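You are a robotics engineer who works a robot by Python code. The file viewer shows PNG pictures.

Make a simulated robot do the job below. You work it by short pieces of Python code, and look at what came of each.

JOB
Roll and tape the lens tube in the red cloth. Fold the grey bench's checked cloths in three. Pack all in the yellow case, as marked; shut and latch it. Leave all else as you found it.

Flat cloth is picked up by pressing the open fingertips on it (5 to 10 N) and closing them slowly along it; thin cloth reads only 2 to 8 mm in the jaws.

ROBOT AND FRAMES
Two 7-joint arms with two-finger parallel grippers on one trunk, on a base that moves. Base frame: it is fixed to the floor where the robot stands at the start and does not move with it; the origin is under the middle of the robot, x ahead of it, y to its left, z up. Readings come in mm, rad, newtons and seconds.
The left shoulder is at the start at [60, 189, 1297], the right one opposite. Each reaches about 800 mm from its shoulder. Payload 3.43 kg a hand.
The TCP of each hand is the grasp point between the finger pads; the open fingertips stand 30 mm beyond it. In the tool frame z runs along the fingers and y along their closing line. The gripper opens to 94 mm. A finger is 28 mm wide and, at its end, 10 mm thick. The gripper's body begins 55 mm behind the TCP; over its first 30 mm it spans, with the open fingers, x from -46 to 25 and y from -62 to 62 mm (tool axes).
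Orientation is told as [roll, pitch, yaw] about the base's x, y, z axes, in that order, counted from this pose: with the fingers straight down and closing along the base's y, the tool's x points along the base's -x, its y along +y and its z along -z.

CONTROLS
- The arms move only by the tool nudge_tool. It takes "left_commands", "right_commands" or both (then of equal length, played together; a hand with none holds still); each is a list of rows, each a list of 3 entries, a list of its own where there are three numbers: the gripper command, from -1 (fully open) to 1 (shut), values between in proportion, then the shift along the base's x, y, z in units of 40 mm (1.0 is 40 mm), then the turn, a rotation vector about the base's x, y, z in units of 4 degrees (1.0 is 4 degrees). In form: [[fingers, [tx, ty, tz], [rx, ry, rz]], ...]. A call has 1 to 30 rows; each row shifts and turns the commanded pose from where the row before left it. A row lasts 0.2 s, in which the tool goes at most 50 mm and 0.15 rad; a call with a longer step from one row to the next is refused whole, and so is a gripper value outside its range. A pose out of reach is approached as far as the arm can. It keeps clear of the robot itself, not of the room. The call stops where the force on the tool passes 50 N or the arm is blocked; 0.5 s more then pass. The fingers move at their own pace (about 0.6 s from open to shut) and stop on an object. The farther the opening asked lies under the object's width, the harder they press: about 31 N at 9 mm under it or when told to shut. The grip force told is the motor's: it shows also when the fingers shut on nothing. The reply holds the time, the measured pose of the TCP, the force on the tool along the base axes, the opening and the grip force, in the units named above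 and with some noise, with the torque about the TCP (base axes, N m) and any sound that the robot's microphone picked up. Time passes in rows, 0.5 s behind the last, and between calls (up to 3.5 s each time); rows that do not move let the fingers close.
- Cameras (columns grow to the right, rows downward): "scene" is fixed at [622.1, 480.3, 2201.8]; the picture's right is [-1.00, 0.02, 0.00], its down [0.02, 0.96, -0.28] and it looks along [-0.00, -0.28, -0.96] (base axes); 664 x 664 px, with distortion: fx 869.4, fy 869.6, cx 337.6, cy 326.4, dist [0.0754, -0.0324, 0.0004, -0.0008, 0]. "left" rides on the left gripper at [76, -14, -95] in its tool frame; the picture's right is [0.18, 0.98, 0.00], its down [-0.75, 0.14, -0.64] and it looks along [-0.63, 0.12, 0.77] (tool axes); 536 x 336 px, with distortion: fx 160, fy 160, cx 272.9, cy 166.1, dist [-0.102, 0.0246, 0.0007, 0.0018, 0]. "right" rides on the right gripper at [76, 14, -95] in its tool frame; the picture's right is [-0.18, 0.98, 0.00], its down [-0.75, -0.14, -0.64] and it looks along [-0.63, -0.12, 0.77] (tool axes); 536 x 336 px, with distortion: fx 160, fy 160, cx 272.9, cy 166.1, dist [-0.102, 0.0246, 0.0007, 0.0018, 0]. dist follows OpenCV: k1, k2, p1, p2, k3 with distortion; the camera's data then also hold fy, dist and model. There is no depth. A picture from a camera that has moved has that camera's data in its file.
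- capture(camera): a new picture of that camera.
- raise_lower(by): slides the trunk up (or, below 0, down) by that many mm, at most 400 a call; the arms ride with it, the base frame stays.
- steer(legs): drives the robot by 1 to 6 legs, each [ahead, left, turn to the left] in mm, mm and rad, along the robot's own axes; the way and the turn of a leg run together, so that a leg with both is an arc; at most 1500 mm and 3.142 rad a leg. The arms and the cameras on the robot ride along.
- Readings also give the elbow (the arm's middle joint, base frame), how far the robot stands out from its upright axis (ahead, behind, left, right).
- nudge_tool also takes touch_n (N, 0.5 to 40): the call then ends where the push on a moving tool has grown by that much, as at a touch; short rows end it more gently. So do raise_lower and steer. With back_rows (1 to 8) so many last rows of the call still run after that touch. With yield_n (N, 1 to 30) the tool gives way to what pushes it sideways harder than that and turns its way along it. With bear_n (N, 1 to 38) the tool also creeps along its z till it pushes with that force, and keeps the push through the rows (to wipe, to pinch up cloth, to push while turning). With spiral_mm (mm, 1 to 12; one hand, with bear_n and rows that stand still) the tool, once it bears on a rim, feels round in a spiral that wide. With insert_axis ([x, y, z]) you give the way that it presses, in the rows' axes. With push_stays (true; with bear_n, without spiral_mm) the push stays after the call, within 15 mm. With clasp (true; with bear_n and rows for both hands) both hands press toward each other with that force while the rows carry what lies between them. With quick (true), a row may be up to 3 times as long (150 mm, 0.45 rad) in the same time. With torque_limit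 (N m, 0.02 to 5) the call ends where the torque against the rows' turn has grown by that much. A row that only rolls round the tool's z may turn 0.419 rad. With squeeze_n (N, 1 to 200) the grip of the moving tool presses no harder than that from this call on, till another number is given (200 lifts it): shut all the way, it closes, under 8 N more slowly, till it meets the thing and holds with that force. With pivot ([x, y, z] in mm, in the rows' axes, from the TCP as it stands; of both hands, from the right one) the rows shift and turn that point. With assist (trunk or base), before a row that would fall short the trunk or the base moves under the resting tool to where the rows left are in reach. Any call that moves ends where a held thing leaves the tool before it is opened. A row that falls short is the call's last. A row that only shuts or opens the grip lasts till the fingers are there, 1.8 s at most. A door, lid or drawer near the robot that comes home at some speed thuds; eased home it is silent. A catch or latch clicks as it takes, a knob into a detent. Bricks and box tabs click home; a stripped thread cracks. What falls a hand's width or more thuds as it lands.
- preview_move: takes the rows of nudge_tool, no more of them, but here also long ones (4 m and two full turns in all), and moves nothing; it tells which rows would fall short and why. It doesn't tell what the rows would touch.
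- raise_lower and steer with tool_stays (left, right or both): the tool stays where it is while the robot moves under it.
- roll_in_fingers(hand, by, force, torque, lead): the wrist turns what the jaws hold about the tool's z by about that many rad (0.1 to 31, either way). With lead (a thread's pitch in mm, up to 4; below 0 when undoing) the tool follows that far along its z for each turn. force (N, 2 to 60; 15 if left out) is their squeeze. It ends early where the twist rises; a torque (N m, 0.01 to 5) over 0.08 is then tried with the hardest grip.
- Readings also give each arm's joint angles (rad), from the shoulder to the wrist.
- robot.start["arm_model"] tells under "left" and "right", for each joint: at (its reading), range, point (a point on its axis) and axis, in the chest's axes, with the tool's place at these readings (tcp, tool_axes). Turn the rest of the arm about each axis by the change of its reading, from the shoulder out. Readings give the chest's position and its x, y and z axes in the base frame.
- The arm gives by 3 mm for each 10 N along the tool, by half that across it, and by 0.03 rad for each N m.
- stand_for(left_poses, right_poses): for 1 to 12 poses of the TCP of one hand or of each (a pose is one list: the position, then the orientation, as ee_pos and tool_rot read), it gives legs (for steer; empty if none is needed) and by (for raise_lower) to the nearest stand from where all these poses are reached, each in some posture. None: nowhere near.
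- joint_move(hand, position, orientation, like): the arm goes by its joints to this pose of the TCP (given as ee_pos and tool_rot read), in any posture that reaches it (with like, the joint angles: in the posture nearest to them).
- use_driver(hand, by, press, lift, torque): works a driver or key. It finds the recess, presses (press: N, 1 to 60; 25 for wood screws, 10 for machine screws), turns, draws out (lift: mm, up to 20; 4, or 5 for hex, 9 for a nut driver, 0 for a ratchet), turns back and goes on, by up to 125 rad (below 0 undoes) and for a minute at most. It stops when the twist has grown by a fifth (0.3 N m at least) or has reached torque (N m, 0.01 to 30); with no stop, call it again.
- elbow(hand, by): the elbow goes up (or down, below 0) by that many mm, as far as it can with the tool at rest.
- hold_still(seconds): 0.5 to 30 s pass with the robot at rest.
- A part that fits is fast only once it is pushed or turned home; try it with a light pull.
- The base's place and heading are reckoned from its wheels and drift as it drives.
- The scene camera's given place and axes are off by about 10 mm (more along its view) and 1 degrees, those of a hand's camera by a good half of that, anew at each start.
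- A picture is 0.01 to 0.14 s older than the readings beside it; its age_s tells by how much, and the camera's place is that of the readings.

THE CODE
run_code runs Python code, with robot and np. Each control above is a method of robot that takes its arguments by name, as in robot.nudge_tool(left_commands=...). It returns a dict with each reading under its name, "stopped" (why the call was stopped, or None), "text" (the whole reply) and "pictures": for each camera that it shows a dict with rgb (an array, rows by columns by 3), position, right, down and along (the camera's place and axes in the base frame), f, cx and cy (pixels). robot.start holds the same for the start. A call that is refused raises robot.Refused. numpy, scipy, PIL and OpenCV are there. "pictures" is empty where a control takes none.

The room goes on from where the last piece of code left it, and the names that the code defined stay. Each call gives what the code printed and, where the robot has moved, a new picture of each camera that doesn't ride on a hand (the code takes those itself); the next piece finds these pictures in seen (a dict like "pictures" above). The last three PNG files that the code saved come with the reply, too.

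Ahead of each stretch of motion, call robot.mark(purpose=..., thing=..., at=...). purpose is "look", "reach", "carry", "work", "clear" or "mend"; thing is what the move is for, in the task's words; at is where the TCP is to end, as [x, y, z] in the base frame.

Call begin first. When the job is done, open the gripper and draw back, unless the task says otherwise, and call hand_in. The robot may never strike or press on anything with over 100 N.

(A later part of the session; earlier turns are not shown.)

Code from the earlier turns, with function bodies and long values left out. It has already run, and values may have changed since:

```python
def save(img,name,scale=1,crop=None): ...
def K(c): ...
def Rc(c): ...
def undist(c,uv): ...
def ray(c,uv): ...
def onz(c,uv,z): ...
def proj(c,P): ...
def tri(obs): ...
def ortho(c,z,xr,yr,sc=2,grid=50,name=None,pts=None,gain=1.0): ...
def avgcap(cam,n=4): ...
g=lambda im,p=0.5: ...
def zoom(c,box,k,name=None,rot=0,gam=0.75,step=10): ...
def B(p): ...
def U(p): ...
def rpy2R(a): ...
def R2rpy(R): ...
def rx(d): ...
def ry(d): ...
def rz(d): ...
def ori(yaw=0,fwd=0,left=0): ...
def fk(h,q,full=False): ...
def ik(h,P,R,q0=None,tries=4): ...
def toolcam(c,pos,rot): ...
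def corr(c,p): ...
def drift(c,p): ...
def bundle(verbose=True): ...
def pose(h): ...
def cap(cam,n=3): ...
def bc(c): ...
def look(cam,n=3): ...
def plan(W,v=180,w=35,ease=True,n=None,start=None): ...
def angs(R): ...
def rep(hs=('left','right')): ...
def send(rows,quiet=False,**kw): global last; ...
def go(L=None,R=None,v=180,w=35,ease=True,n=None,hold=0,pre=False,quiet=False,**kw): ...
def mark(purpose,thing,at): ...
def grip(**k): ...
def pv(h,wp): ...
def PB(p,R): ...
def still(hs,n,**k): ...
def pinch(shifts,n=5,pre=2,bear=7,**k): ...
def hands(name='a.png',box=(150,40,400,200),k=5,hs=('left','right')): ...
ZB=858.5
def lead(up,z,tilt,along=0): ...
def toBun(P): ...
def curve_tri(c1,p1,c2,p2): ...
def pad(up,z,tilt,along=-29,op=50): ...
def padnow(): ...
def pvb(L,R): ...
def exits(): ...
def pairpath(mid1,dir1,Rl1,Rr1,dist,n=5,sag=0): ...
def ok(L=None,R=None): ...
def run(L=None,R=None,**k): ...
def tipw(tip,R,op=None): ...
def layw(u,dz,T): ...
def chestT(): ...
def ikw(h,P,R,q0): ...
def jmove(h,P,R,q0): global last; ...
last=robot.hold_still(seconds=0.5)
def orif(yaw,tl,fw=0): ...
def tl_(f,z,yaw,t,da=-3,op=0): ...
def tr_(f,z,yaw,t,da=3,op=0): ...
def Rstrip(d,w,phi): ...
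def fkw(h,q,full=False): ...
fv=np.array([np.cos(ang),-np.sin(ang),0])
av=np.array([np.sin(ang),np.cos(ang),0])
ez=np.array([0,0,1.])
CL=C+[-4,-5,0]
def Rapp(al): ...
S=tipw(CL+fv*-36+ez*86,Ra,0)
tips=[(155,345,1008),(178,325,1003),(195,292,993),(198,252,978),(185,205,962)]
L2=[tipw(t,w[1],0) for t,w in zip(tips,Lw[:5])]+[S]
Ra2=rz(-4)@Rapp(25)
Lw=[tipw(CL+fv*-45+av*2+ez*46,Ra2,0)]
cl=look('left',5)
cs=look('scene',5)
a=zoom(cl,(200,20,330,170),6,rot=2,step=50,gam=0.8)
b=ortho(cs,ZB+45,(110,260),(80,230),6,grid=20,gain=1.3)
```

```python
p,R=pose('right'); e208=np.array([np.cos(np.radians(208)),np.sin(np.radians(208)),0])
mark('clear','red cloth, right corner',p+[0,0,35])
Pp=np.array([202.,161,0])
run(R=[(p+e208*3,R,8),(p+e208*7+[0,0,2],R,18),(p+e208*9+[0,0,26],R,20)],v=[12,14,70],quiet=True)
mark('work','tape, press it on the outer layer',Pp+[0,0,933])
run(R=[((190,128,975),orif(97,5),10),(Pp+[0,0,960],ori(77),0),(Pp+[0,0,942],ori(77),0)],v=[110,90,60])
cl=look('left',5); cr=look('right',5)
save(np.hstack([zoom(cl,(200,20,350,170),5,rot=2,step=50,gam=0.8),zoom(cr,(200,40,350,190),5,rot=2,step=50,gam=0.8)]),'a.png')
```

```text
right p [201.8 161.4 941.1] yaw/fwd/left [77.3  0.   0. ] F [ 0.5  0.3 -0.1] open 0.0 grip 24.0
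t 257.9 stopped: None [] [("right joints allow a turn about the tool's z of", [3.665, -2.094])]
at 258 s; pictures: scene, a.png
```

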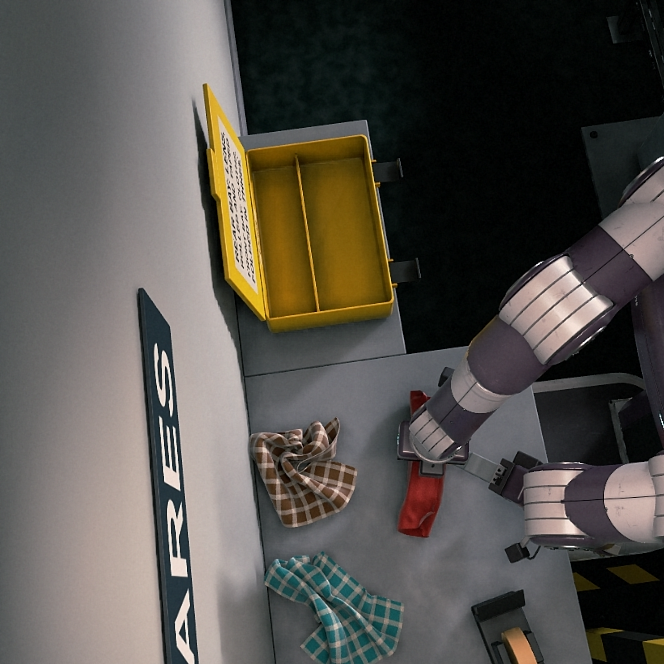

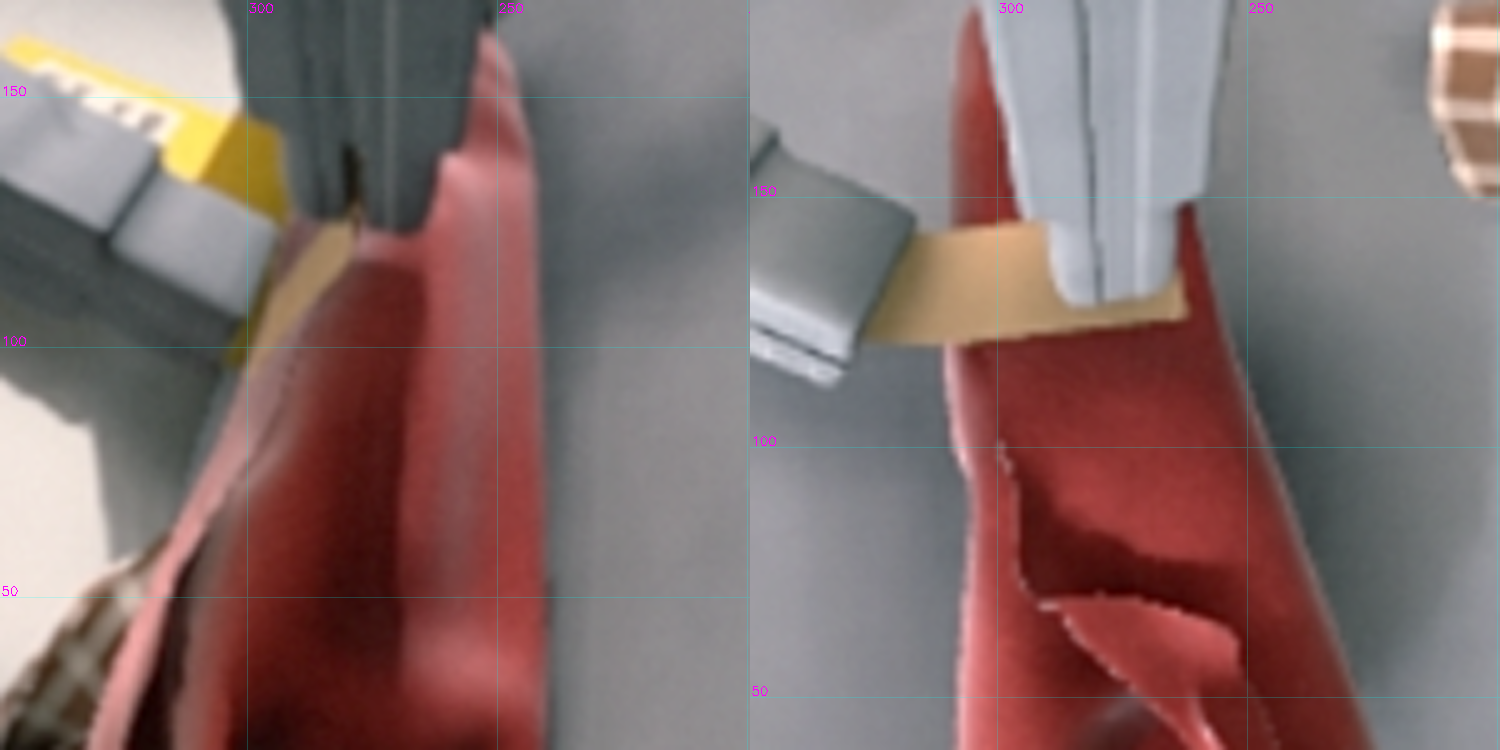

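```python
p,R=pose('right')
run(R=[(p+[0,0,-6],ori(77),0)],v=25,quiet=True)
still(['right'],4,bear_n=8,push_stays=True)
cl=look('left',4); cr=look('right',4)
a=np.hstack([zoom(cl,(200,20,350,170),4,rot=2,step=50,gam=0.8),zoom(cr,(200,40,350,190),4,rot=2,step=50,gam=0.8)])
save(a,'a.png')
```

```text
right p [202.2 161.6 934.2] yaw/fwd/left [76.8  0.   0. ] F [-0.5  0.2  7.5] open 0.0 grip 24.2
t 260.0 stopped: None [] [('left_mean force', [2.75, -0.02, -0.11]), ('right_mean force', [-0.65, 0.32, 6.42]), ("right joints allow a turn about the tool's z of", [3.665, -2.094]), ('right_still pressing with', 8)]
at 260 s; pictures: scene, a.png
```

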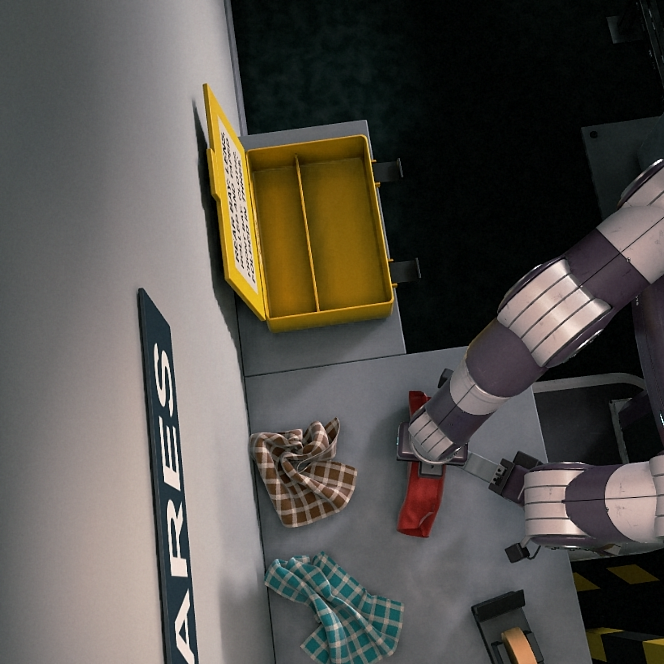

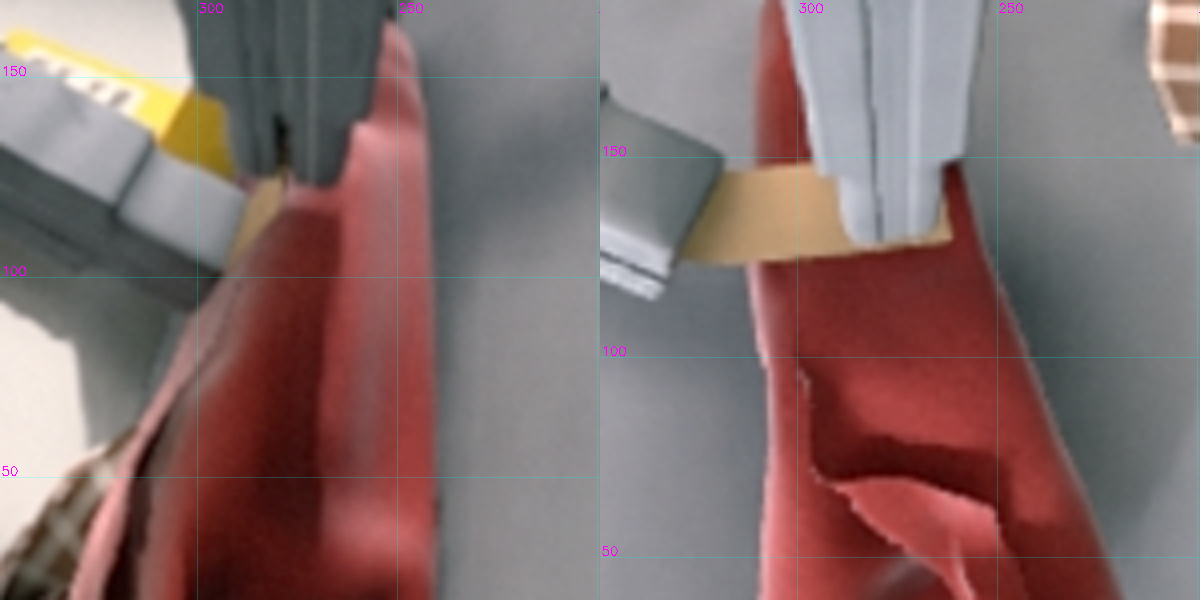

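```python
p,R=pose('left')
end=p-R[:,2]*62+[0,0,12]
mark('clear','tape',end)
run(L=[(p,R,8),(p-R[:,2]*3,R,16),(p-R[:,2]*26,R,20),(end,R,24)],v=[20,12,50,100],hold=1)
cl=look('left',4); cr=look('right',4)
a=np.hstack([zoom(cl,(200,20,350,170),5,rot=2,step=50,gam=0.8),zoom(cr,(220,40,370,190),5,rot=2,step=50,gam=0.8)])
save(a,'a.png')
```

```text
left p [ 88.1 218.5 953.5] yaw/fwd/left [-144.7   45.8  -55.4] F [1.9 0.2 0.1] open 24.8 grip 0.2
t 262.8 stopped: None [] [("left joints allow a turn about the tool's z of", [1.222, -5.061]), ('right_still pressing with', 8)]
at 263 s; pictures: scene, a.png
```

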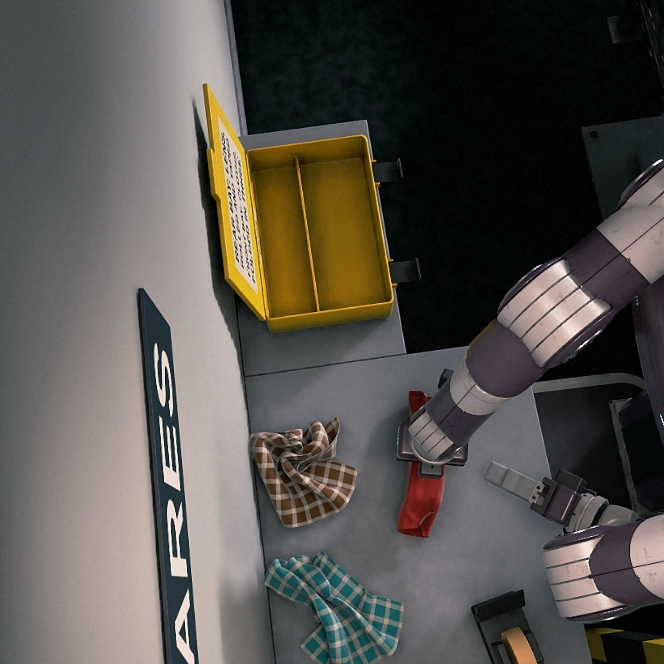

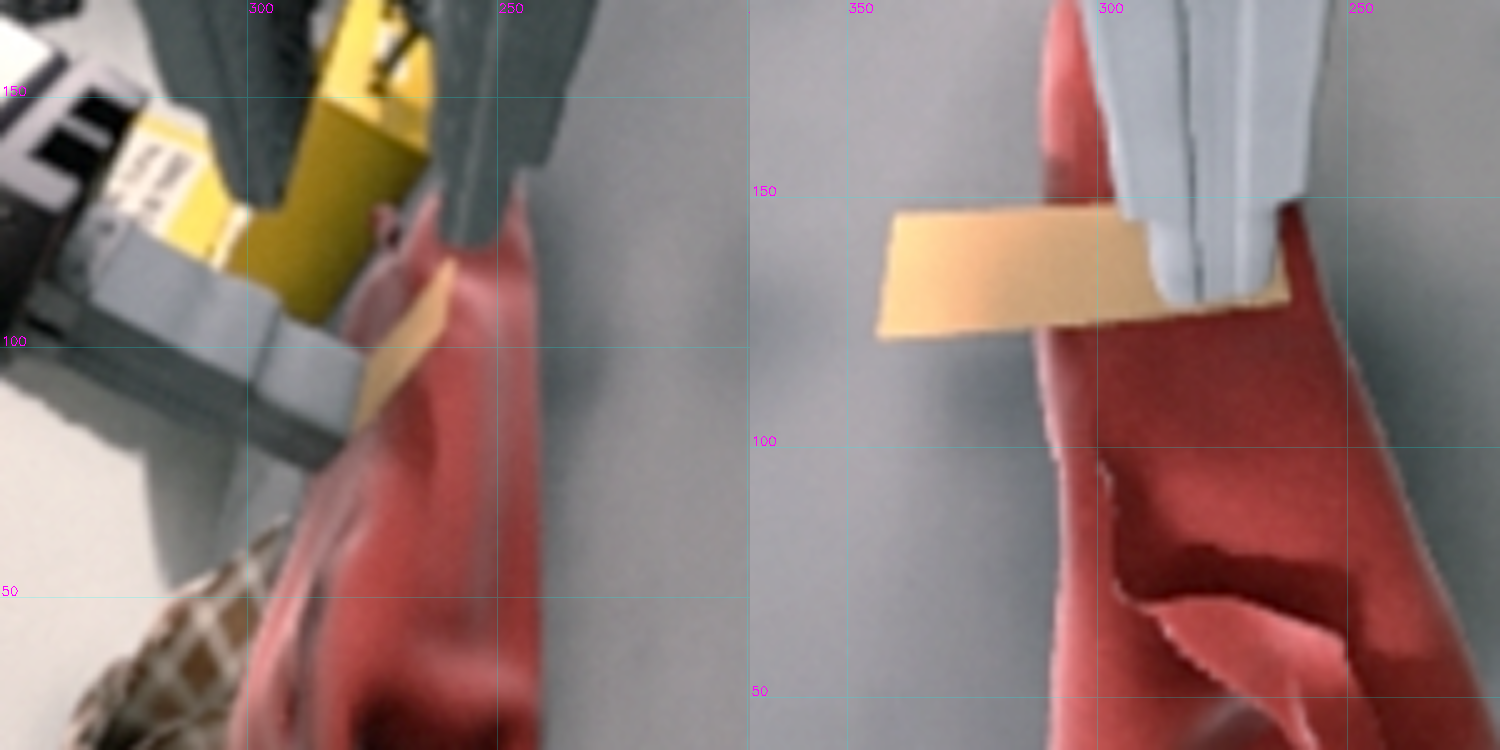

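```python
p,R=pose('right')
def rel(P): return np.round([(P-p)@fv,(P-p)@av,P[2]-ZB],1)
for z in (12,22,32,44):
    print(z,'near',rel(onz(cr,(312,118),ZB+z)),'far',rel(onz(cr,(251,120),ZB+z)),'tape end',rel(onz(cr,(342,134),ZB+z)),'tape far end',rel(onz(cr,(262,130),ZB+z)),'seam',rel(onz(cr,(299,100),ZB+z)))
print(rel(np.array(cr['position'])))
```

```text
12 near [-36.   -2.6  12. ] far [ 26.4 -11.4  12. ] tape end [-68.3  21.4  12. ] tape far end [17.6  1.9 12. ] seam [-24.4 -23.1  12. ]
22 near [-34.3  -7.1  22. ] far [ 24.1 -15.3  22. ] tape end [-64.6  15.4  22. ] tape far end [15.9 -2.9 22. ] seam [-23.4 -26.3  22. ]
32 near [-32.6 -11.6  32. ] far [ 21.7 -19.3  32. ] tape end [-60.9   9.3  32. ] tape far end [14.1 -7.7 32. ] seam [-22.5 -29.5  32. ]
44 near [-30.6 -17.   44. ] far [ 19. -24.  44.] tape end [-56.4   2.1  44. ] tape far end [ 12.  -13.5  44. ] seam [-21.4 -33.4  44. ]
[ -9.8 -73.5 168.8]
at 263 s; pictures: none, as the robot has not moved
```

```python
p,R=pose('right'); c=np.r_[p[:2],0]+fv*-4+av*-0.5
mark('work','tape, fold it down and squeeze it on',c+[0,0,897])
run(R=[(p+[0,0,12],ori(77),0),(c+[0,0,953],ori(77),35),(c+[0,0,948],ori(77),68),(c+[0,0,925],ori(77),68),(c+[0,0,896],ori(77),66)],v=[50,25,14,45,45],hold=1)
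cl=look('left',4); cr=look('right',4)
a=np.hstack([zoom(cl,(200,20,350,170),5,rot=2,step=50,gam=0.8),zoom(cr,(205,70,355,220),5,rot=2,step=50,gam=0.8)])
save(a,'a.png')
```

```text
right p [198.3 162.1 893.1] yaw/fwd/left [77.1  0.1  0.1] F [ 0.3  0.3 -0.1] open 65.3 grip 0.1
t 265.9 stopped: None [] [("right joints allow a turn about the tool's z of", [3.665, -2.094])]
at 266 s; pictures: scene, a.png
```

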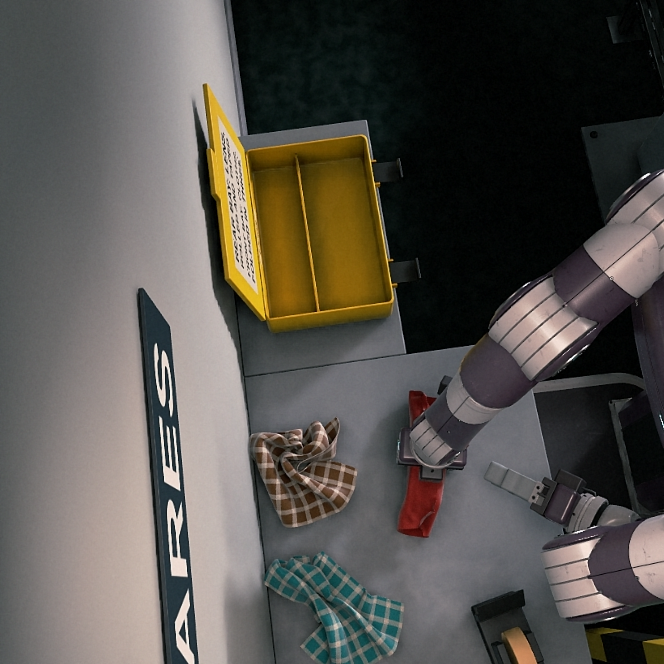

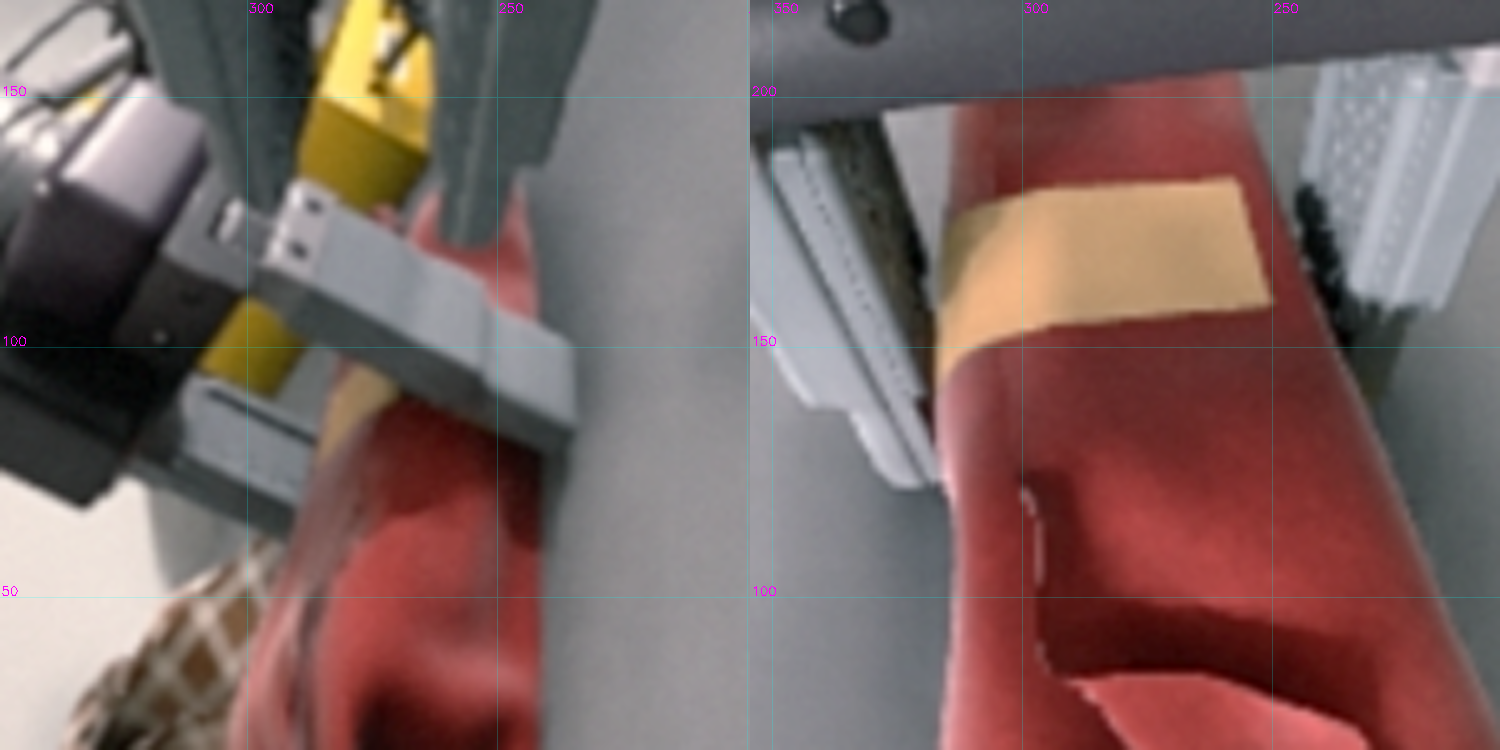

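```python
grip(right=0,n=1,hold=4,squeeze_n=20)
cl=look('left',4); cr=look('right',4)
a=np.hstack([zoom(cl,(200,20,350,170),5,rot=2,step=50,gam=0.8),zoom(cr,(205,70,355,220),5,rot=2,step=50,gam=0.8)])
save(a,'a.png')
save(zoom(cr,(170,0,400,220),5,rot=2,step=50,gam=0.8),'b.png')
```

```text
right p [197.9 162.2 893.1] yaw/fwd/left [77.1  0.2  0.1] F [0.7 0.4 2.5] open 44.5 grip 18.5
t 267.8 stopped: None [] [('left_mean force', [1.71, 0.43, -0.03]), ('right_mean force', [0.47, 0.39, 1.03]), ("right joints allow a turn about the tool's z of", [3.665, -2.094])]
at 268 s; pictures: scene, a.png, b.png
```

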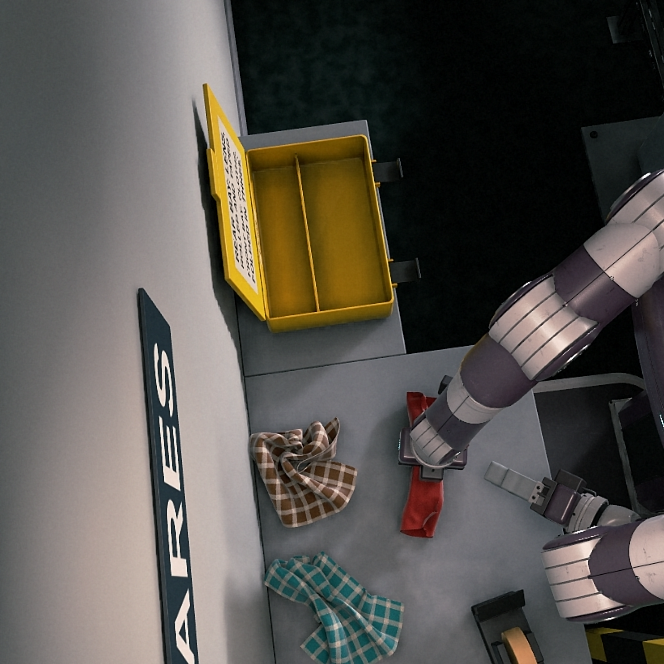

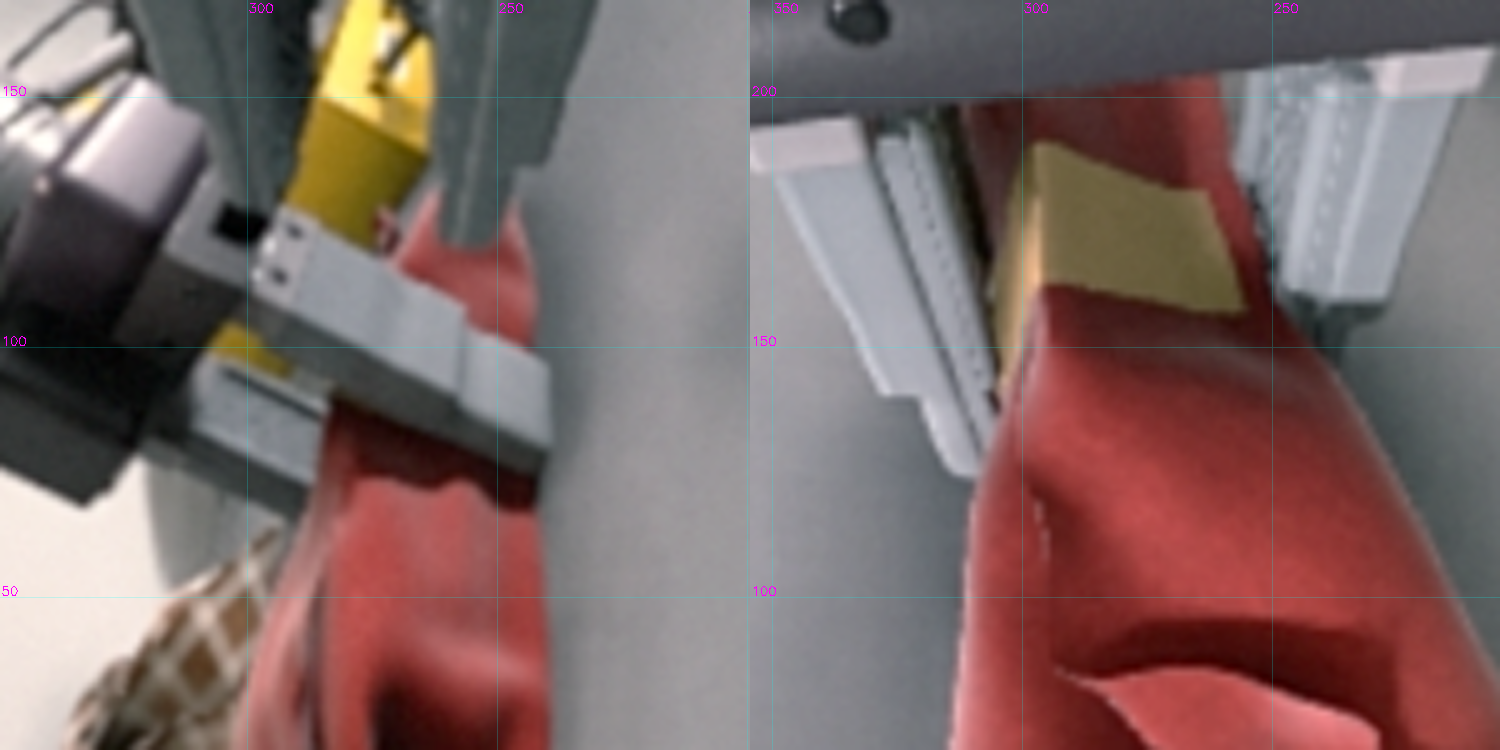

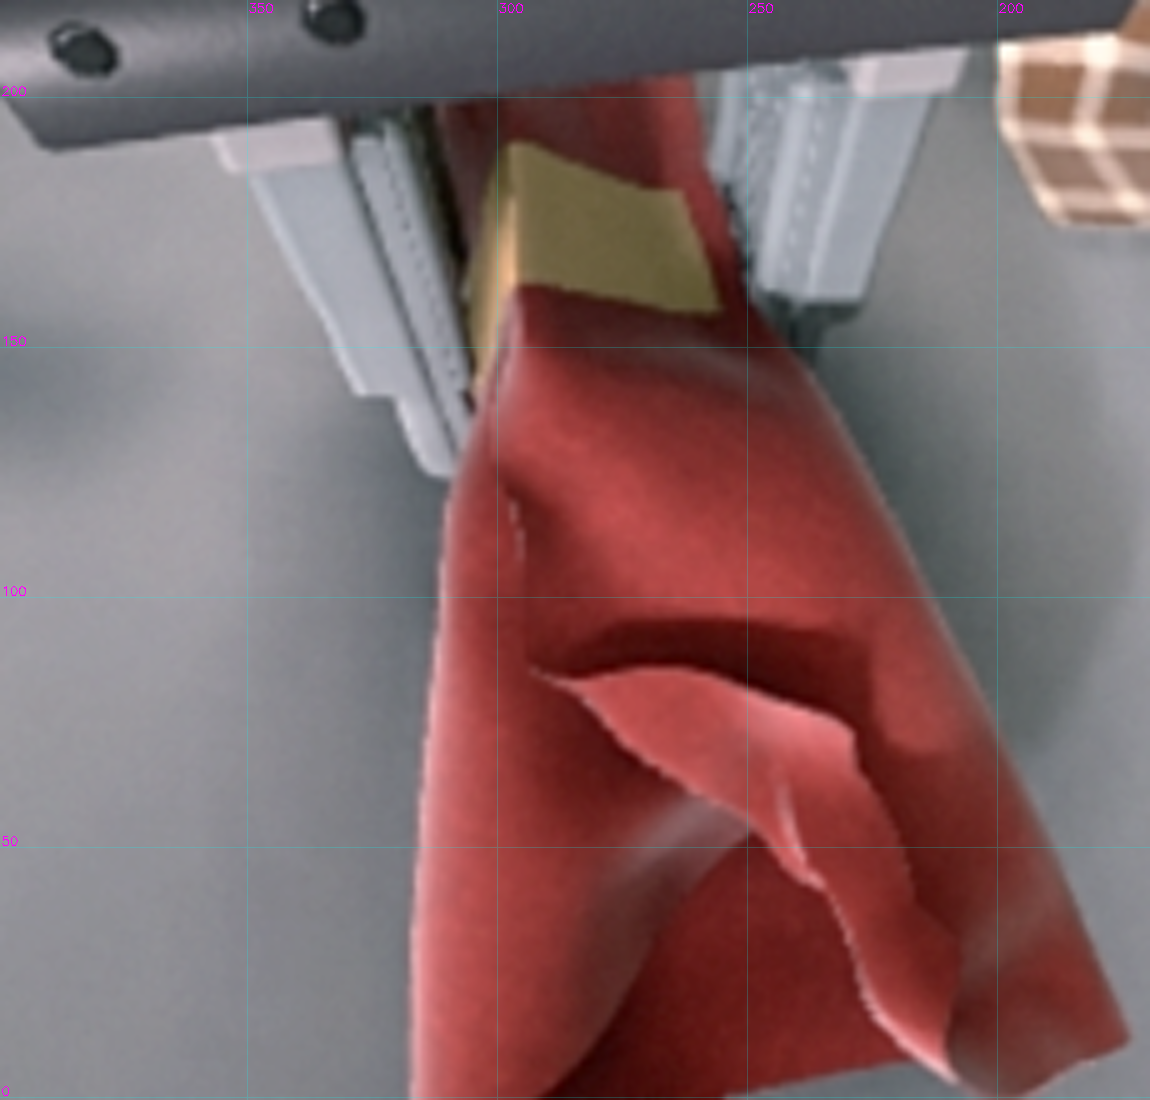

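```python
cs=look('scene',10)
ortho(cs,ZB+8,(290,470),(55,245),6,grid=20,gain=1.5,name='a.png')
ortho(cs,ZB+8,(240,470),(270,480),5,grid=20,gain=1.5,name='b.png')
cr=look('right',5)
save(zoom(cr,(0,60,220,260),5,rot=2,step=50,gam=0.9),'c.png')
```

```text
at 268 s; pictures: a.png, b.png, c.png
```

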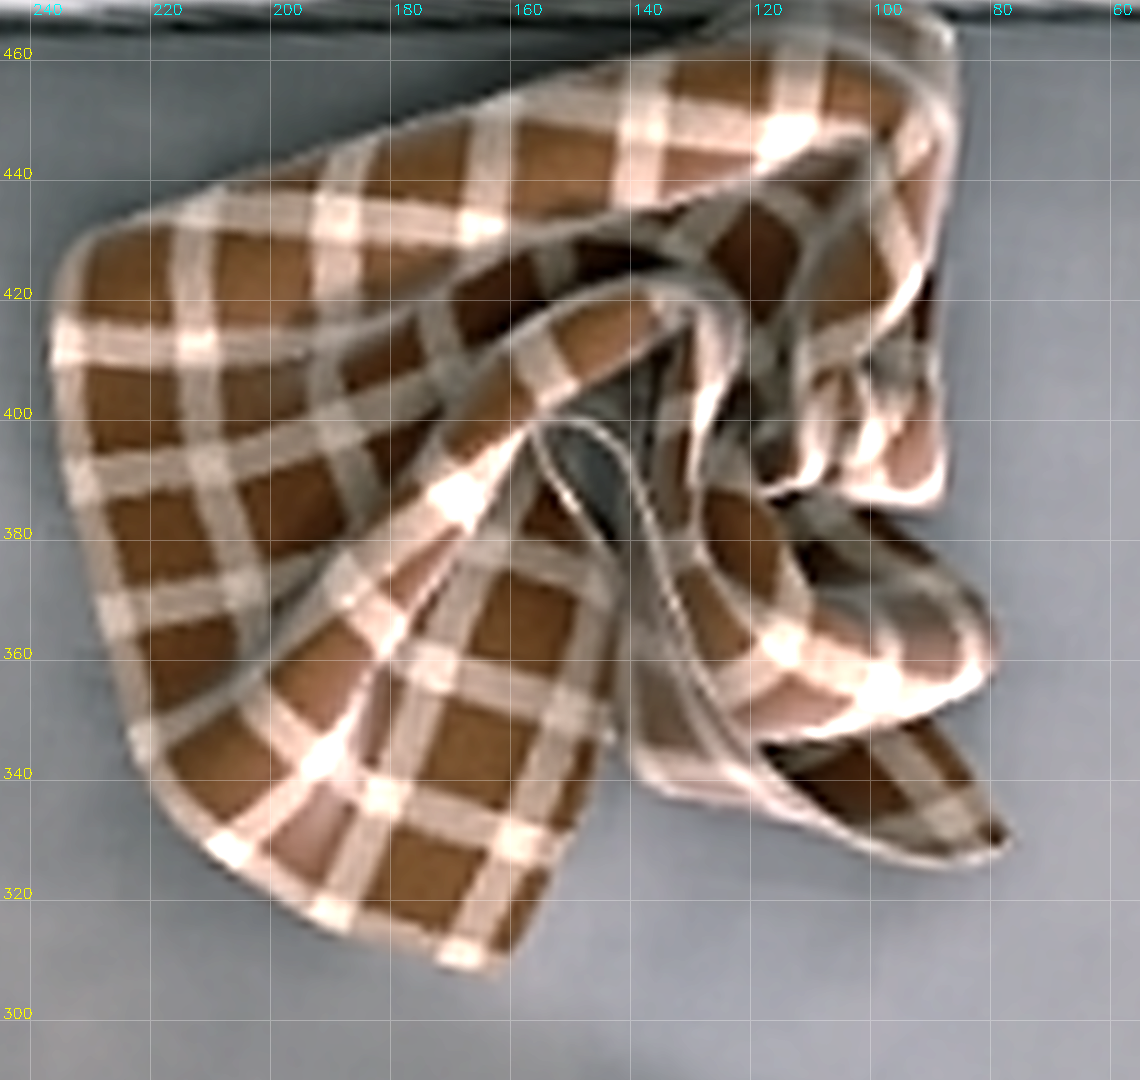

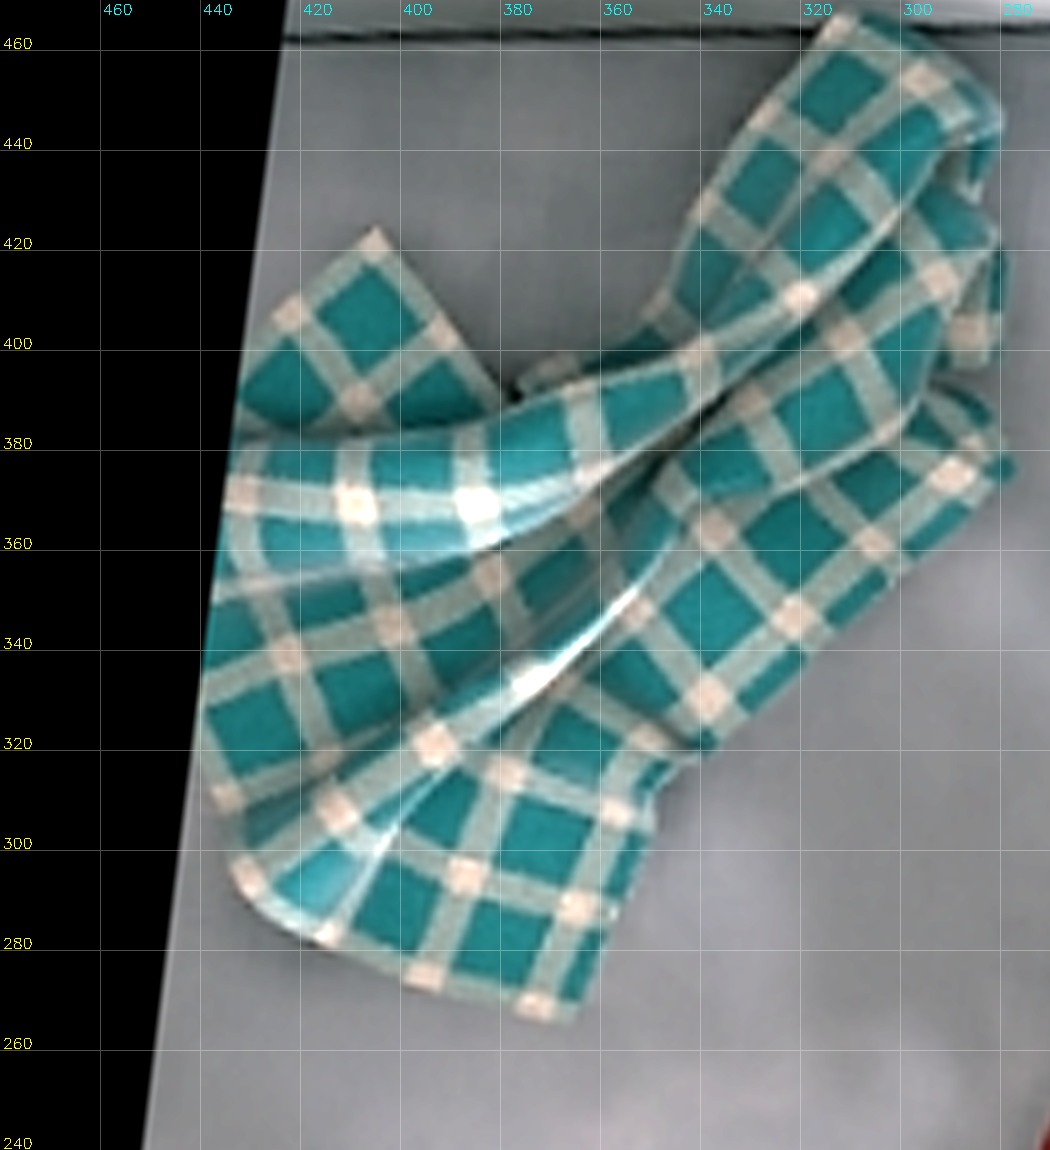

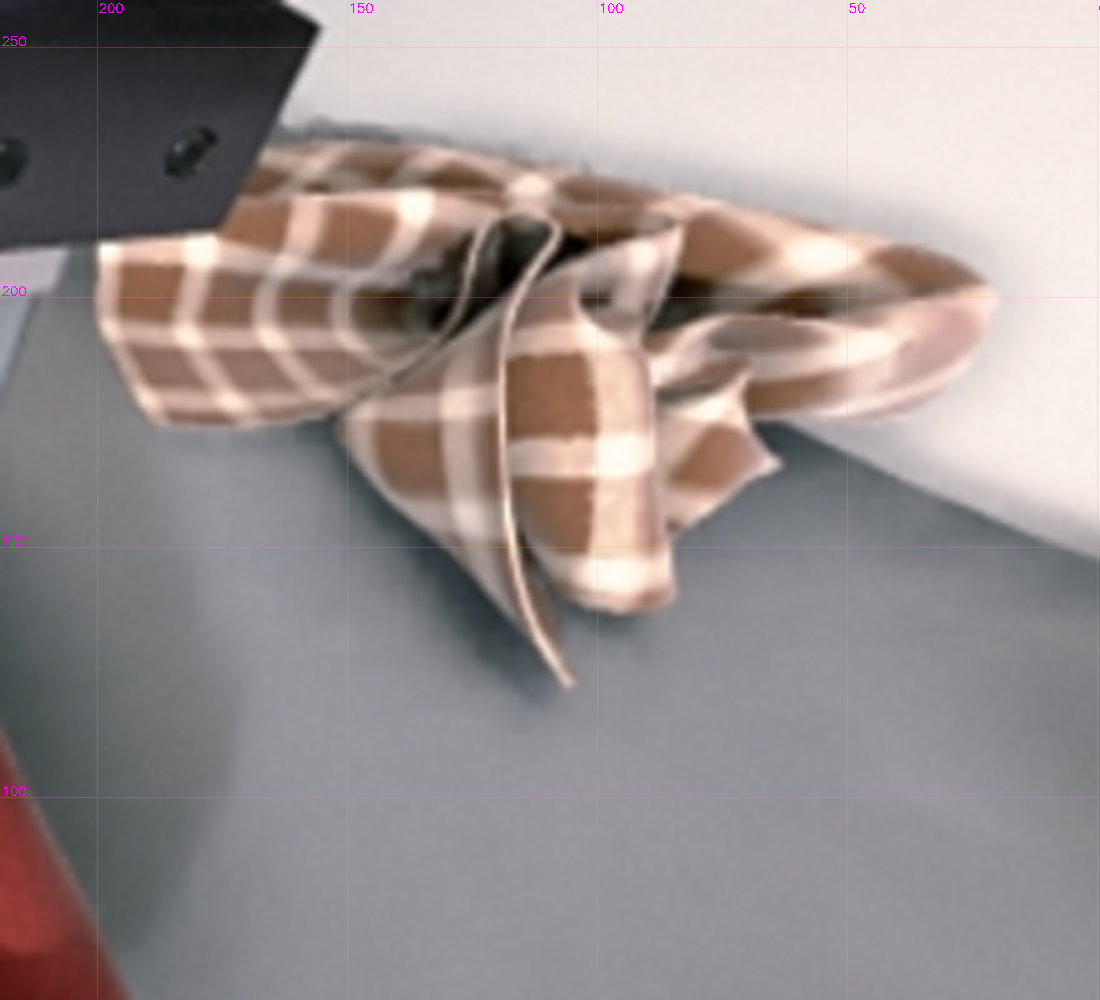

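```python
def jpath(h,P,R,q0,ss,q=None):
    q=np.array(last[h+'_joint angles']) if q is None else q
    e,qs=ikw(h,P,R,q0); print('ik',round(e,2),qs.round(2))
    return [fkw(h,q+(qs-q)*s) for s in ss]
A=np.array([308.,160]); dA=25
cA=np.r_[A+21*np.array([np.cos(np.radians(dA)),np.sin(np.radians(dA))])+[-4,-5],0]
RA=ori(dA-90)
jp=jpath('left',cA+[0,0,935],RA,[-0.35,1.2,0.3,1.2,0,0.4,-1.2],[0.2,0.4,0.6,0.8])
for P,R in jp: print(P.round(),angs(R))
p,R=pose('right')
Rw=[(p+[0,0,30],ori(77),0),((215,135,950),ori(66),0),((260,55,952),ori(33),0),((300,-20,935),ori(4),0),((305,-26,905),ori(0),0)]
Lw=[((95,222,965),jp[0][1],28),((125,228,985),jp[1][1],30),((200,215,990),jp[2][1],31),((280,185,970),jp[3][1],31),(cA+[0,0,935],RA,31)]
print(pvb(Lw,Rw))
```

```text
ik 0.0 [-0.31  1.32  0.18  1.01 -0.    0.63 -0.81]
[148. 229. 884.] [-131.1   36.   -37.5]
[216. 244. 849.] [-115.3   28.6  -21. ]
[274. 244. 849.] [-97.7  20.9  -8.4]
[312. 218. 880.] [-80.3  11.4  -1.4]
14 every row is in reach
at 268 s; pictures: scene
```

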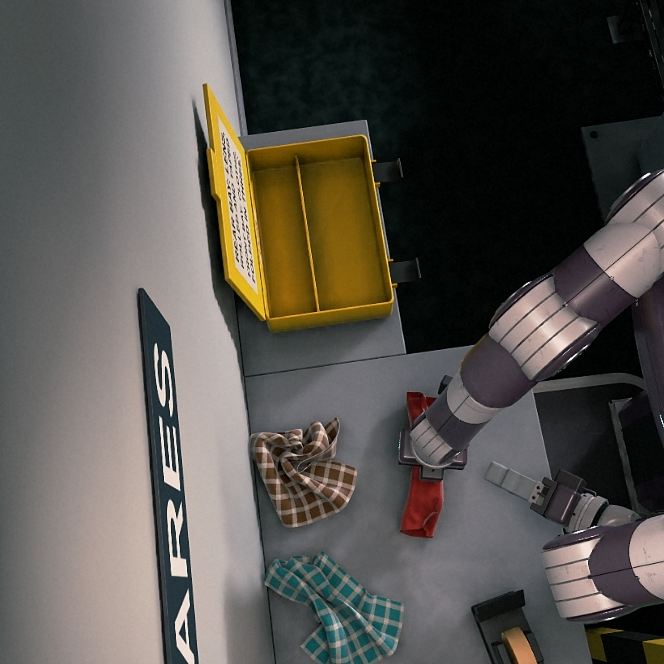

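```python
Rw=[(p+[0,0,35],ori(77),0),((215,135,965),ori(66),0),((260,55,968),ori(33),0),((300,-20,945),ori(4),0),((305,-26,905),ori(0),0)]
Lw[-1]=(cA+[-3,0,945],RA,31)
mark('carry','taped roll, out of the folding space',Rw[-1][0])
run(L=Lw,R=Rw,v=[90,130,150,150,80],w=40,hold=1)
print(np.round(last['left_joint angles'],2),np.round(last['right_joint angles'],2))
cl=look('left',4); cr=look('right',4)
a=np.hstack([zoom(cl,(150,20,400,220),3,rot=2,step=50,gam=0.8),zoom(cr,(150,20,400,220),3,rot=2,step=50,gam=0.8)])
save(a,'a.png')
```

```text
left p [302.6 165.2 945.1] yaw/fwd/left [-65.4  13.9   1.1] F [ 1.4 -0.2  0.1] open 31.9 grip 0.0
right p [304.7 -27.3 904.2] yaw/fwd/left [ 0.2 -0.2 -0. ] F [ 0.4  0.7 -2.7] open 43.9 grip 16.8
t 273.6 stopped: None [] [("right joints allow a turn about the tool's z of", [2.967, -2.967]), ("left joints allow a turn about the tool's z of", [0.0, -6.283])]
[-0.37  1.46 -0.21  1.58  2.24 -0.14 -3.02] [-0.07  1.36  0.33  0.99  0.    0.46  0.05]
at 274 s; pictures: scene, a.png
```

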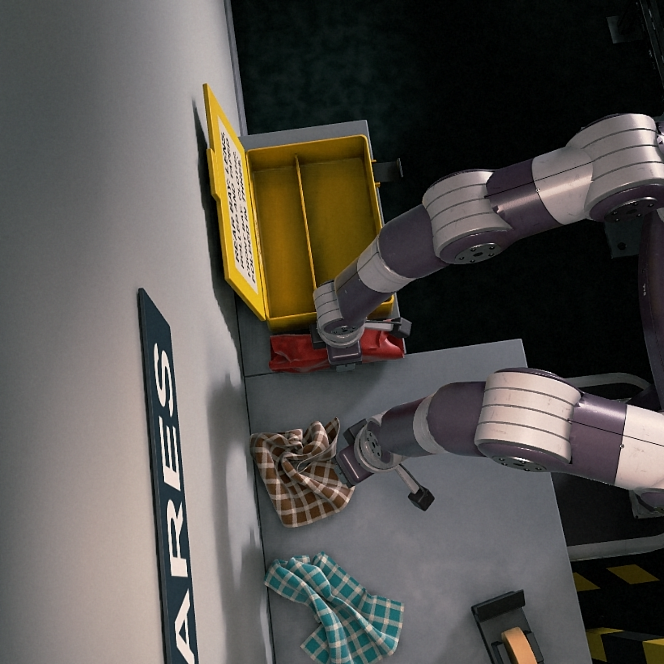

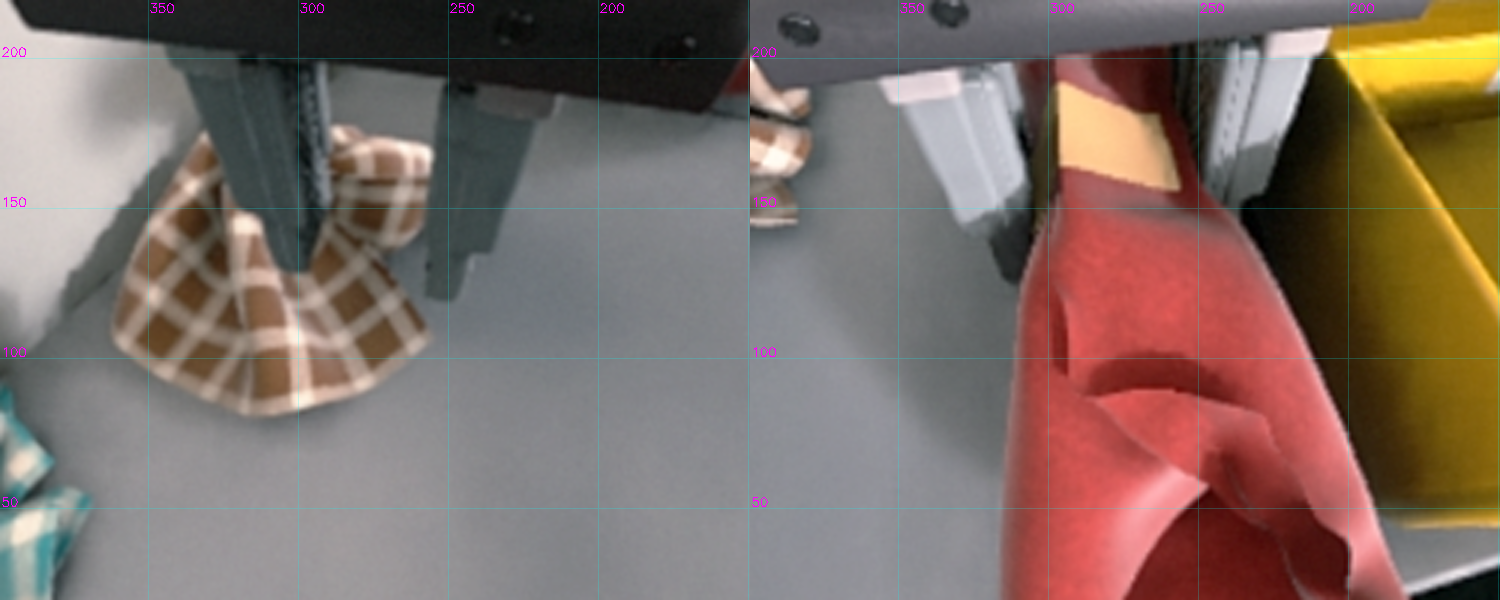

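```python
p,R=pose('right')
mark('carry','taped roll, set it down',(305,-26,893))
run(R=[((305,-26.5,892.5),ori(0),0)],v=25,touch_n=4,quiet=True); rep(['right'])
p,R=pose('right')
mark('clear','taped roll',p+[0,0,65])
run(R=[(p,ori(0),52),(p,ori(0),62),(p+[0,0,30],ori(0),64),(p+[-5,5,70],ori(0),60)],v=[50,50,70,110],squeeze_n=200,hold=1)
cr=look('right',4); cl=look('left',4)
a=np.hstack([zoom(cl,(120,120,270,270),5,rot=2,step=50,gam=0.8),zoom(cr,(200,20,350,170),5,rot=2,step=50,gam=0.8)])
save(a,'a.png')
```

```text
right p [305.4 -26.7 894.8] yaw/fwd/left [-0.2  0.3 -0. ] F [ 0.6  0.4 -1.5] open 43.9 grip 16.4
t 275.3 stopped: stopped in row 5 (right hand): the force on the tool changed by as much as was asked; the commanded pose now lies on the row's line, as far along as the tool got [] [("right joints allow a turn about the tool's z of", [2.793, -2.967]), ('stopped in row 5 (right hand)', "the force on the tool changed by as much as was asked; the commanded pose now lies on the row's line, as far along as the tool got")]
right p [299.7 -21.4 965. ] yaw/fwd/left [ 0.2 -0.   0.1] F [ 0.4  0.5 -0.5] open 58.9 grip 0.0
t 277.1 stopped: None [] [("right joints allow a turn about the tool's z of", [2.793, -2.967])]
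at 277 s; pictures: scene, a.png
```

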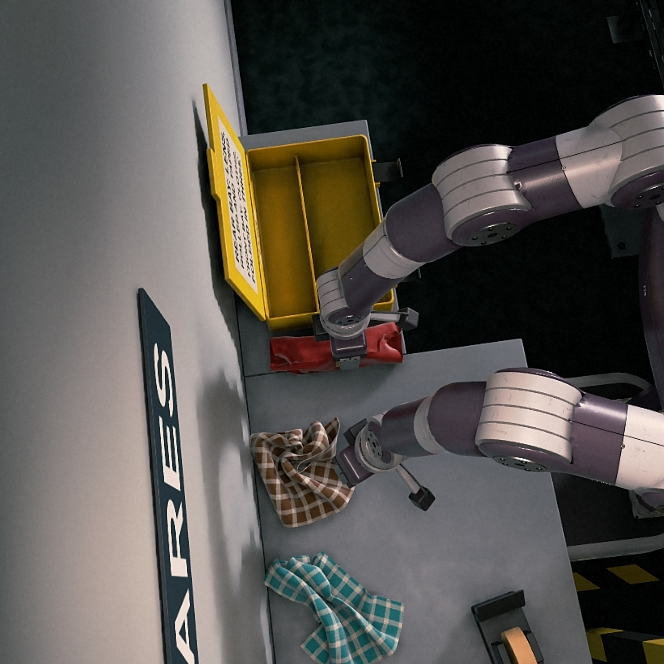

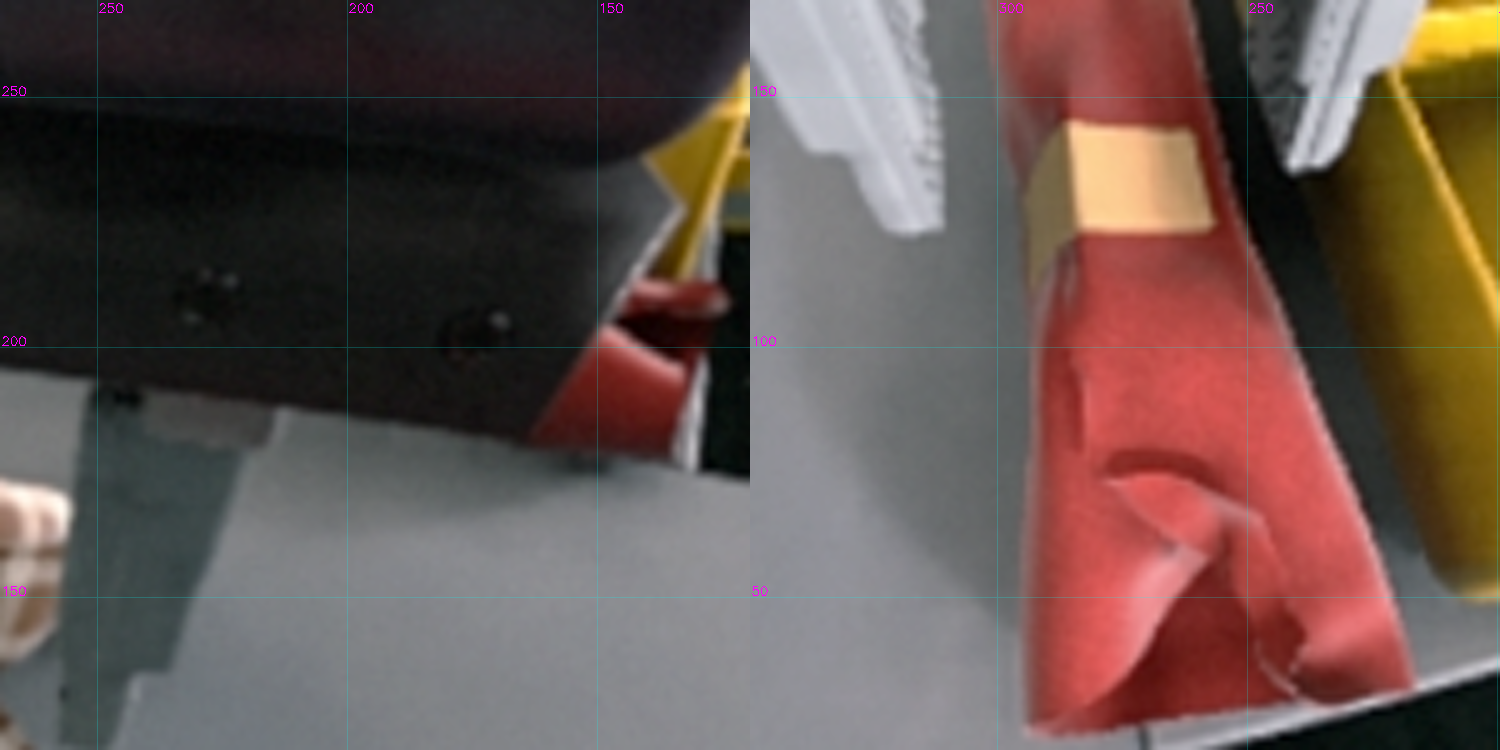

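```python
cl=look('left',5)
ortho(cl,ZB+1,(280,400),(110,230),7,grid=20,gain=1.2,name='a.png')
q=np.array(last['left_joint angles'])
e,qs=ikw('left',cA+[-3,0,950],RA,[-0.35,1.3,0.15,1.1,0,0.55,-0.8]); print(qs.round(2))
for s in np.linspace(0,1,7):
    P,R,pts=fkw('left',q+(qs-q)*s,True); print(round(s,2),'tip',(P+R[:,2]*30).round(),'cam',(P+R@[76,-14,-95]).round(),'wrist',pts[5].round())
```

```text
[-0.31  1.4   0.13  1.02  0.    0.6  -0.81]
0.0 tip [308. 165. 917.] cam [ 235.  227. 1029.] wrist [ 251.  161. 1145.]
0.17 tip [341. 134. 925.] cam [ 260.  211. 1021.] wrist [ 264.  160. 1146.]
0.33 tip [352. 105. 931.] cam [ 275.  195. 1017.] wrist [ 277.  160. 1146.]
0.5 tip [346.  88. 932.] cam [ 278.  187. 1016.] wrist [ 289.  160. 1148.]
0.67 tip [332.  91. 928.] cam [ 276.  190. 1021.] wrist [ 300.  161. 1150.]
0.83 tip [320. 117. 922.] cam [ 273.  205. 1030.] wrist [ 310.  162. 1152.]
1.0 tip [320. 164. 920.] cam [ 275.  227. 1045.] wrist [ 320.  164. 1155.]
at 277 s; pictures: a.png
```

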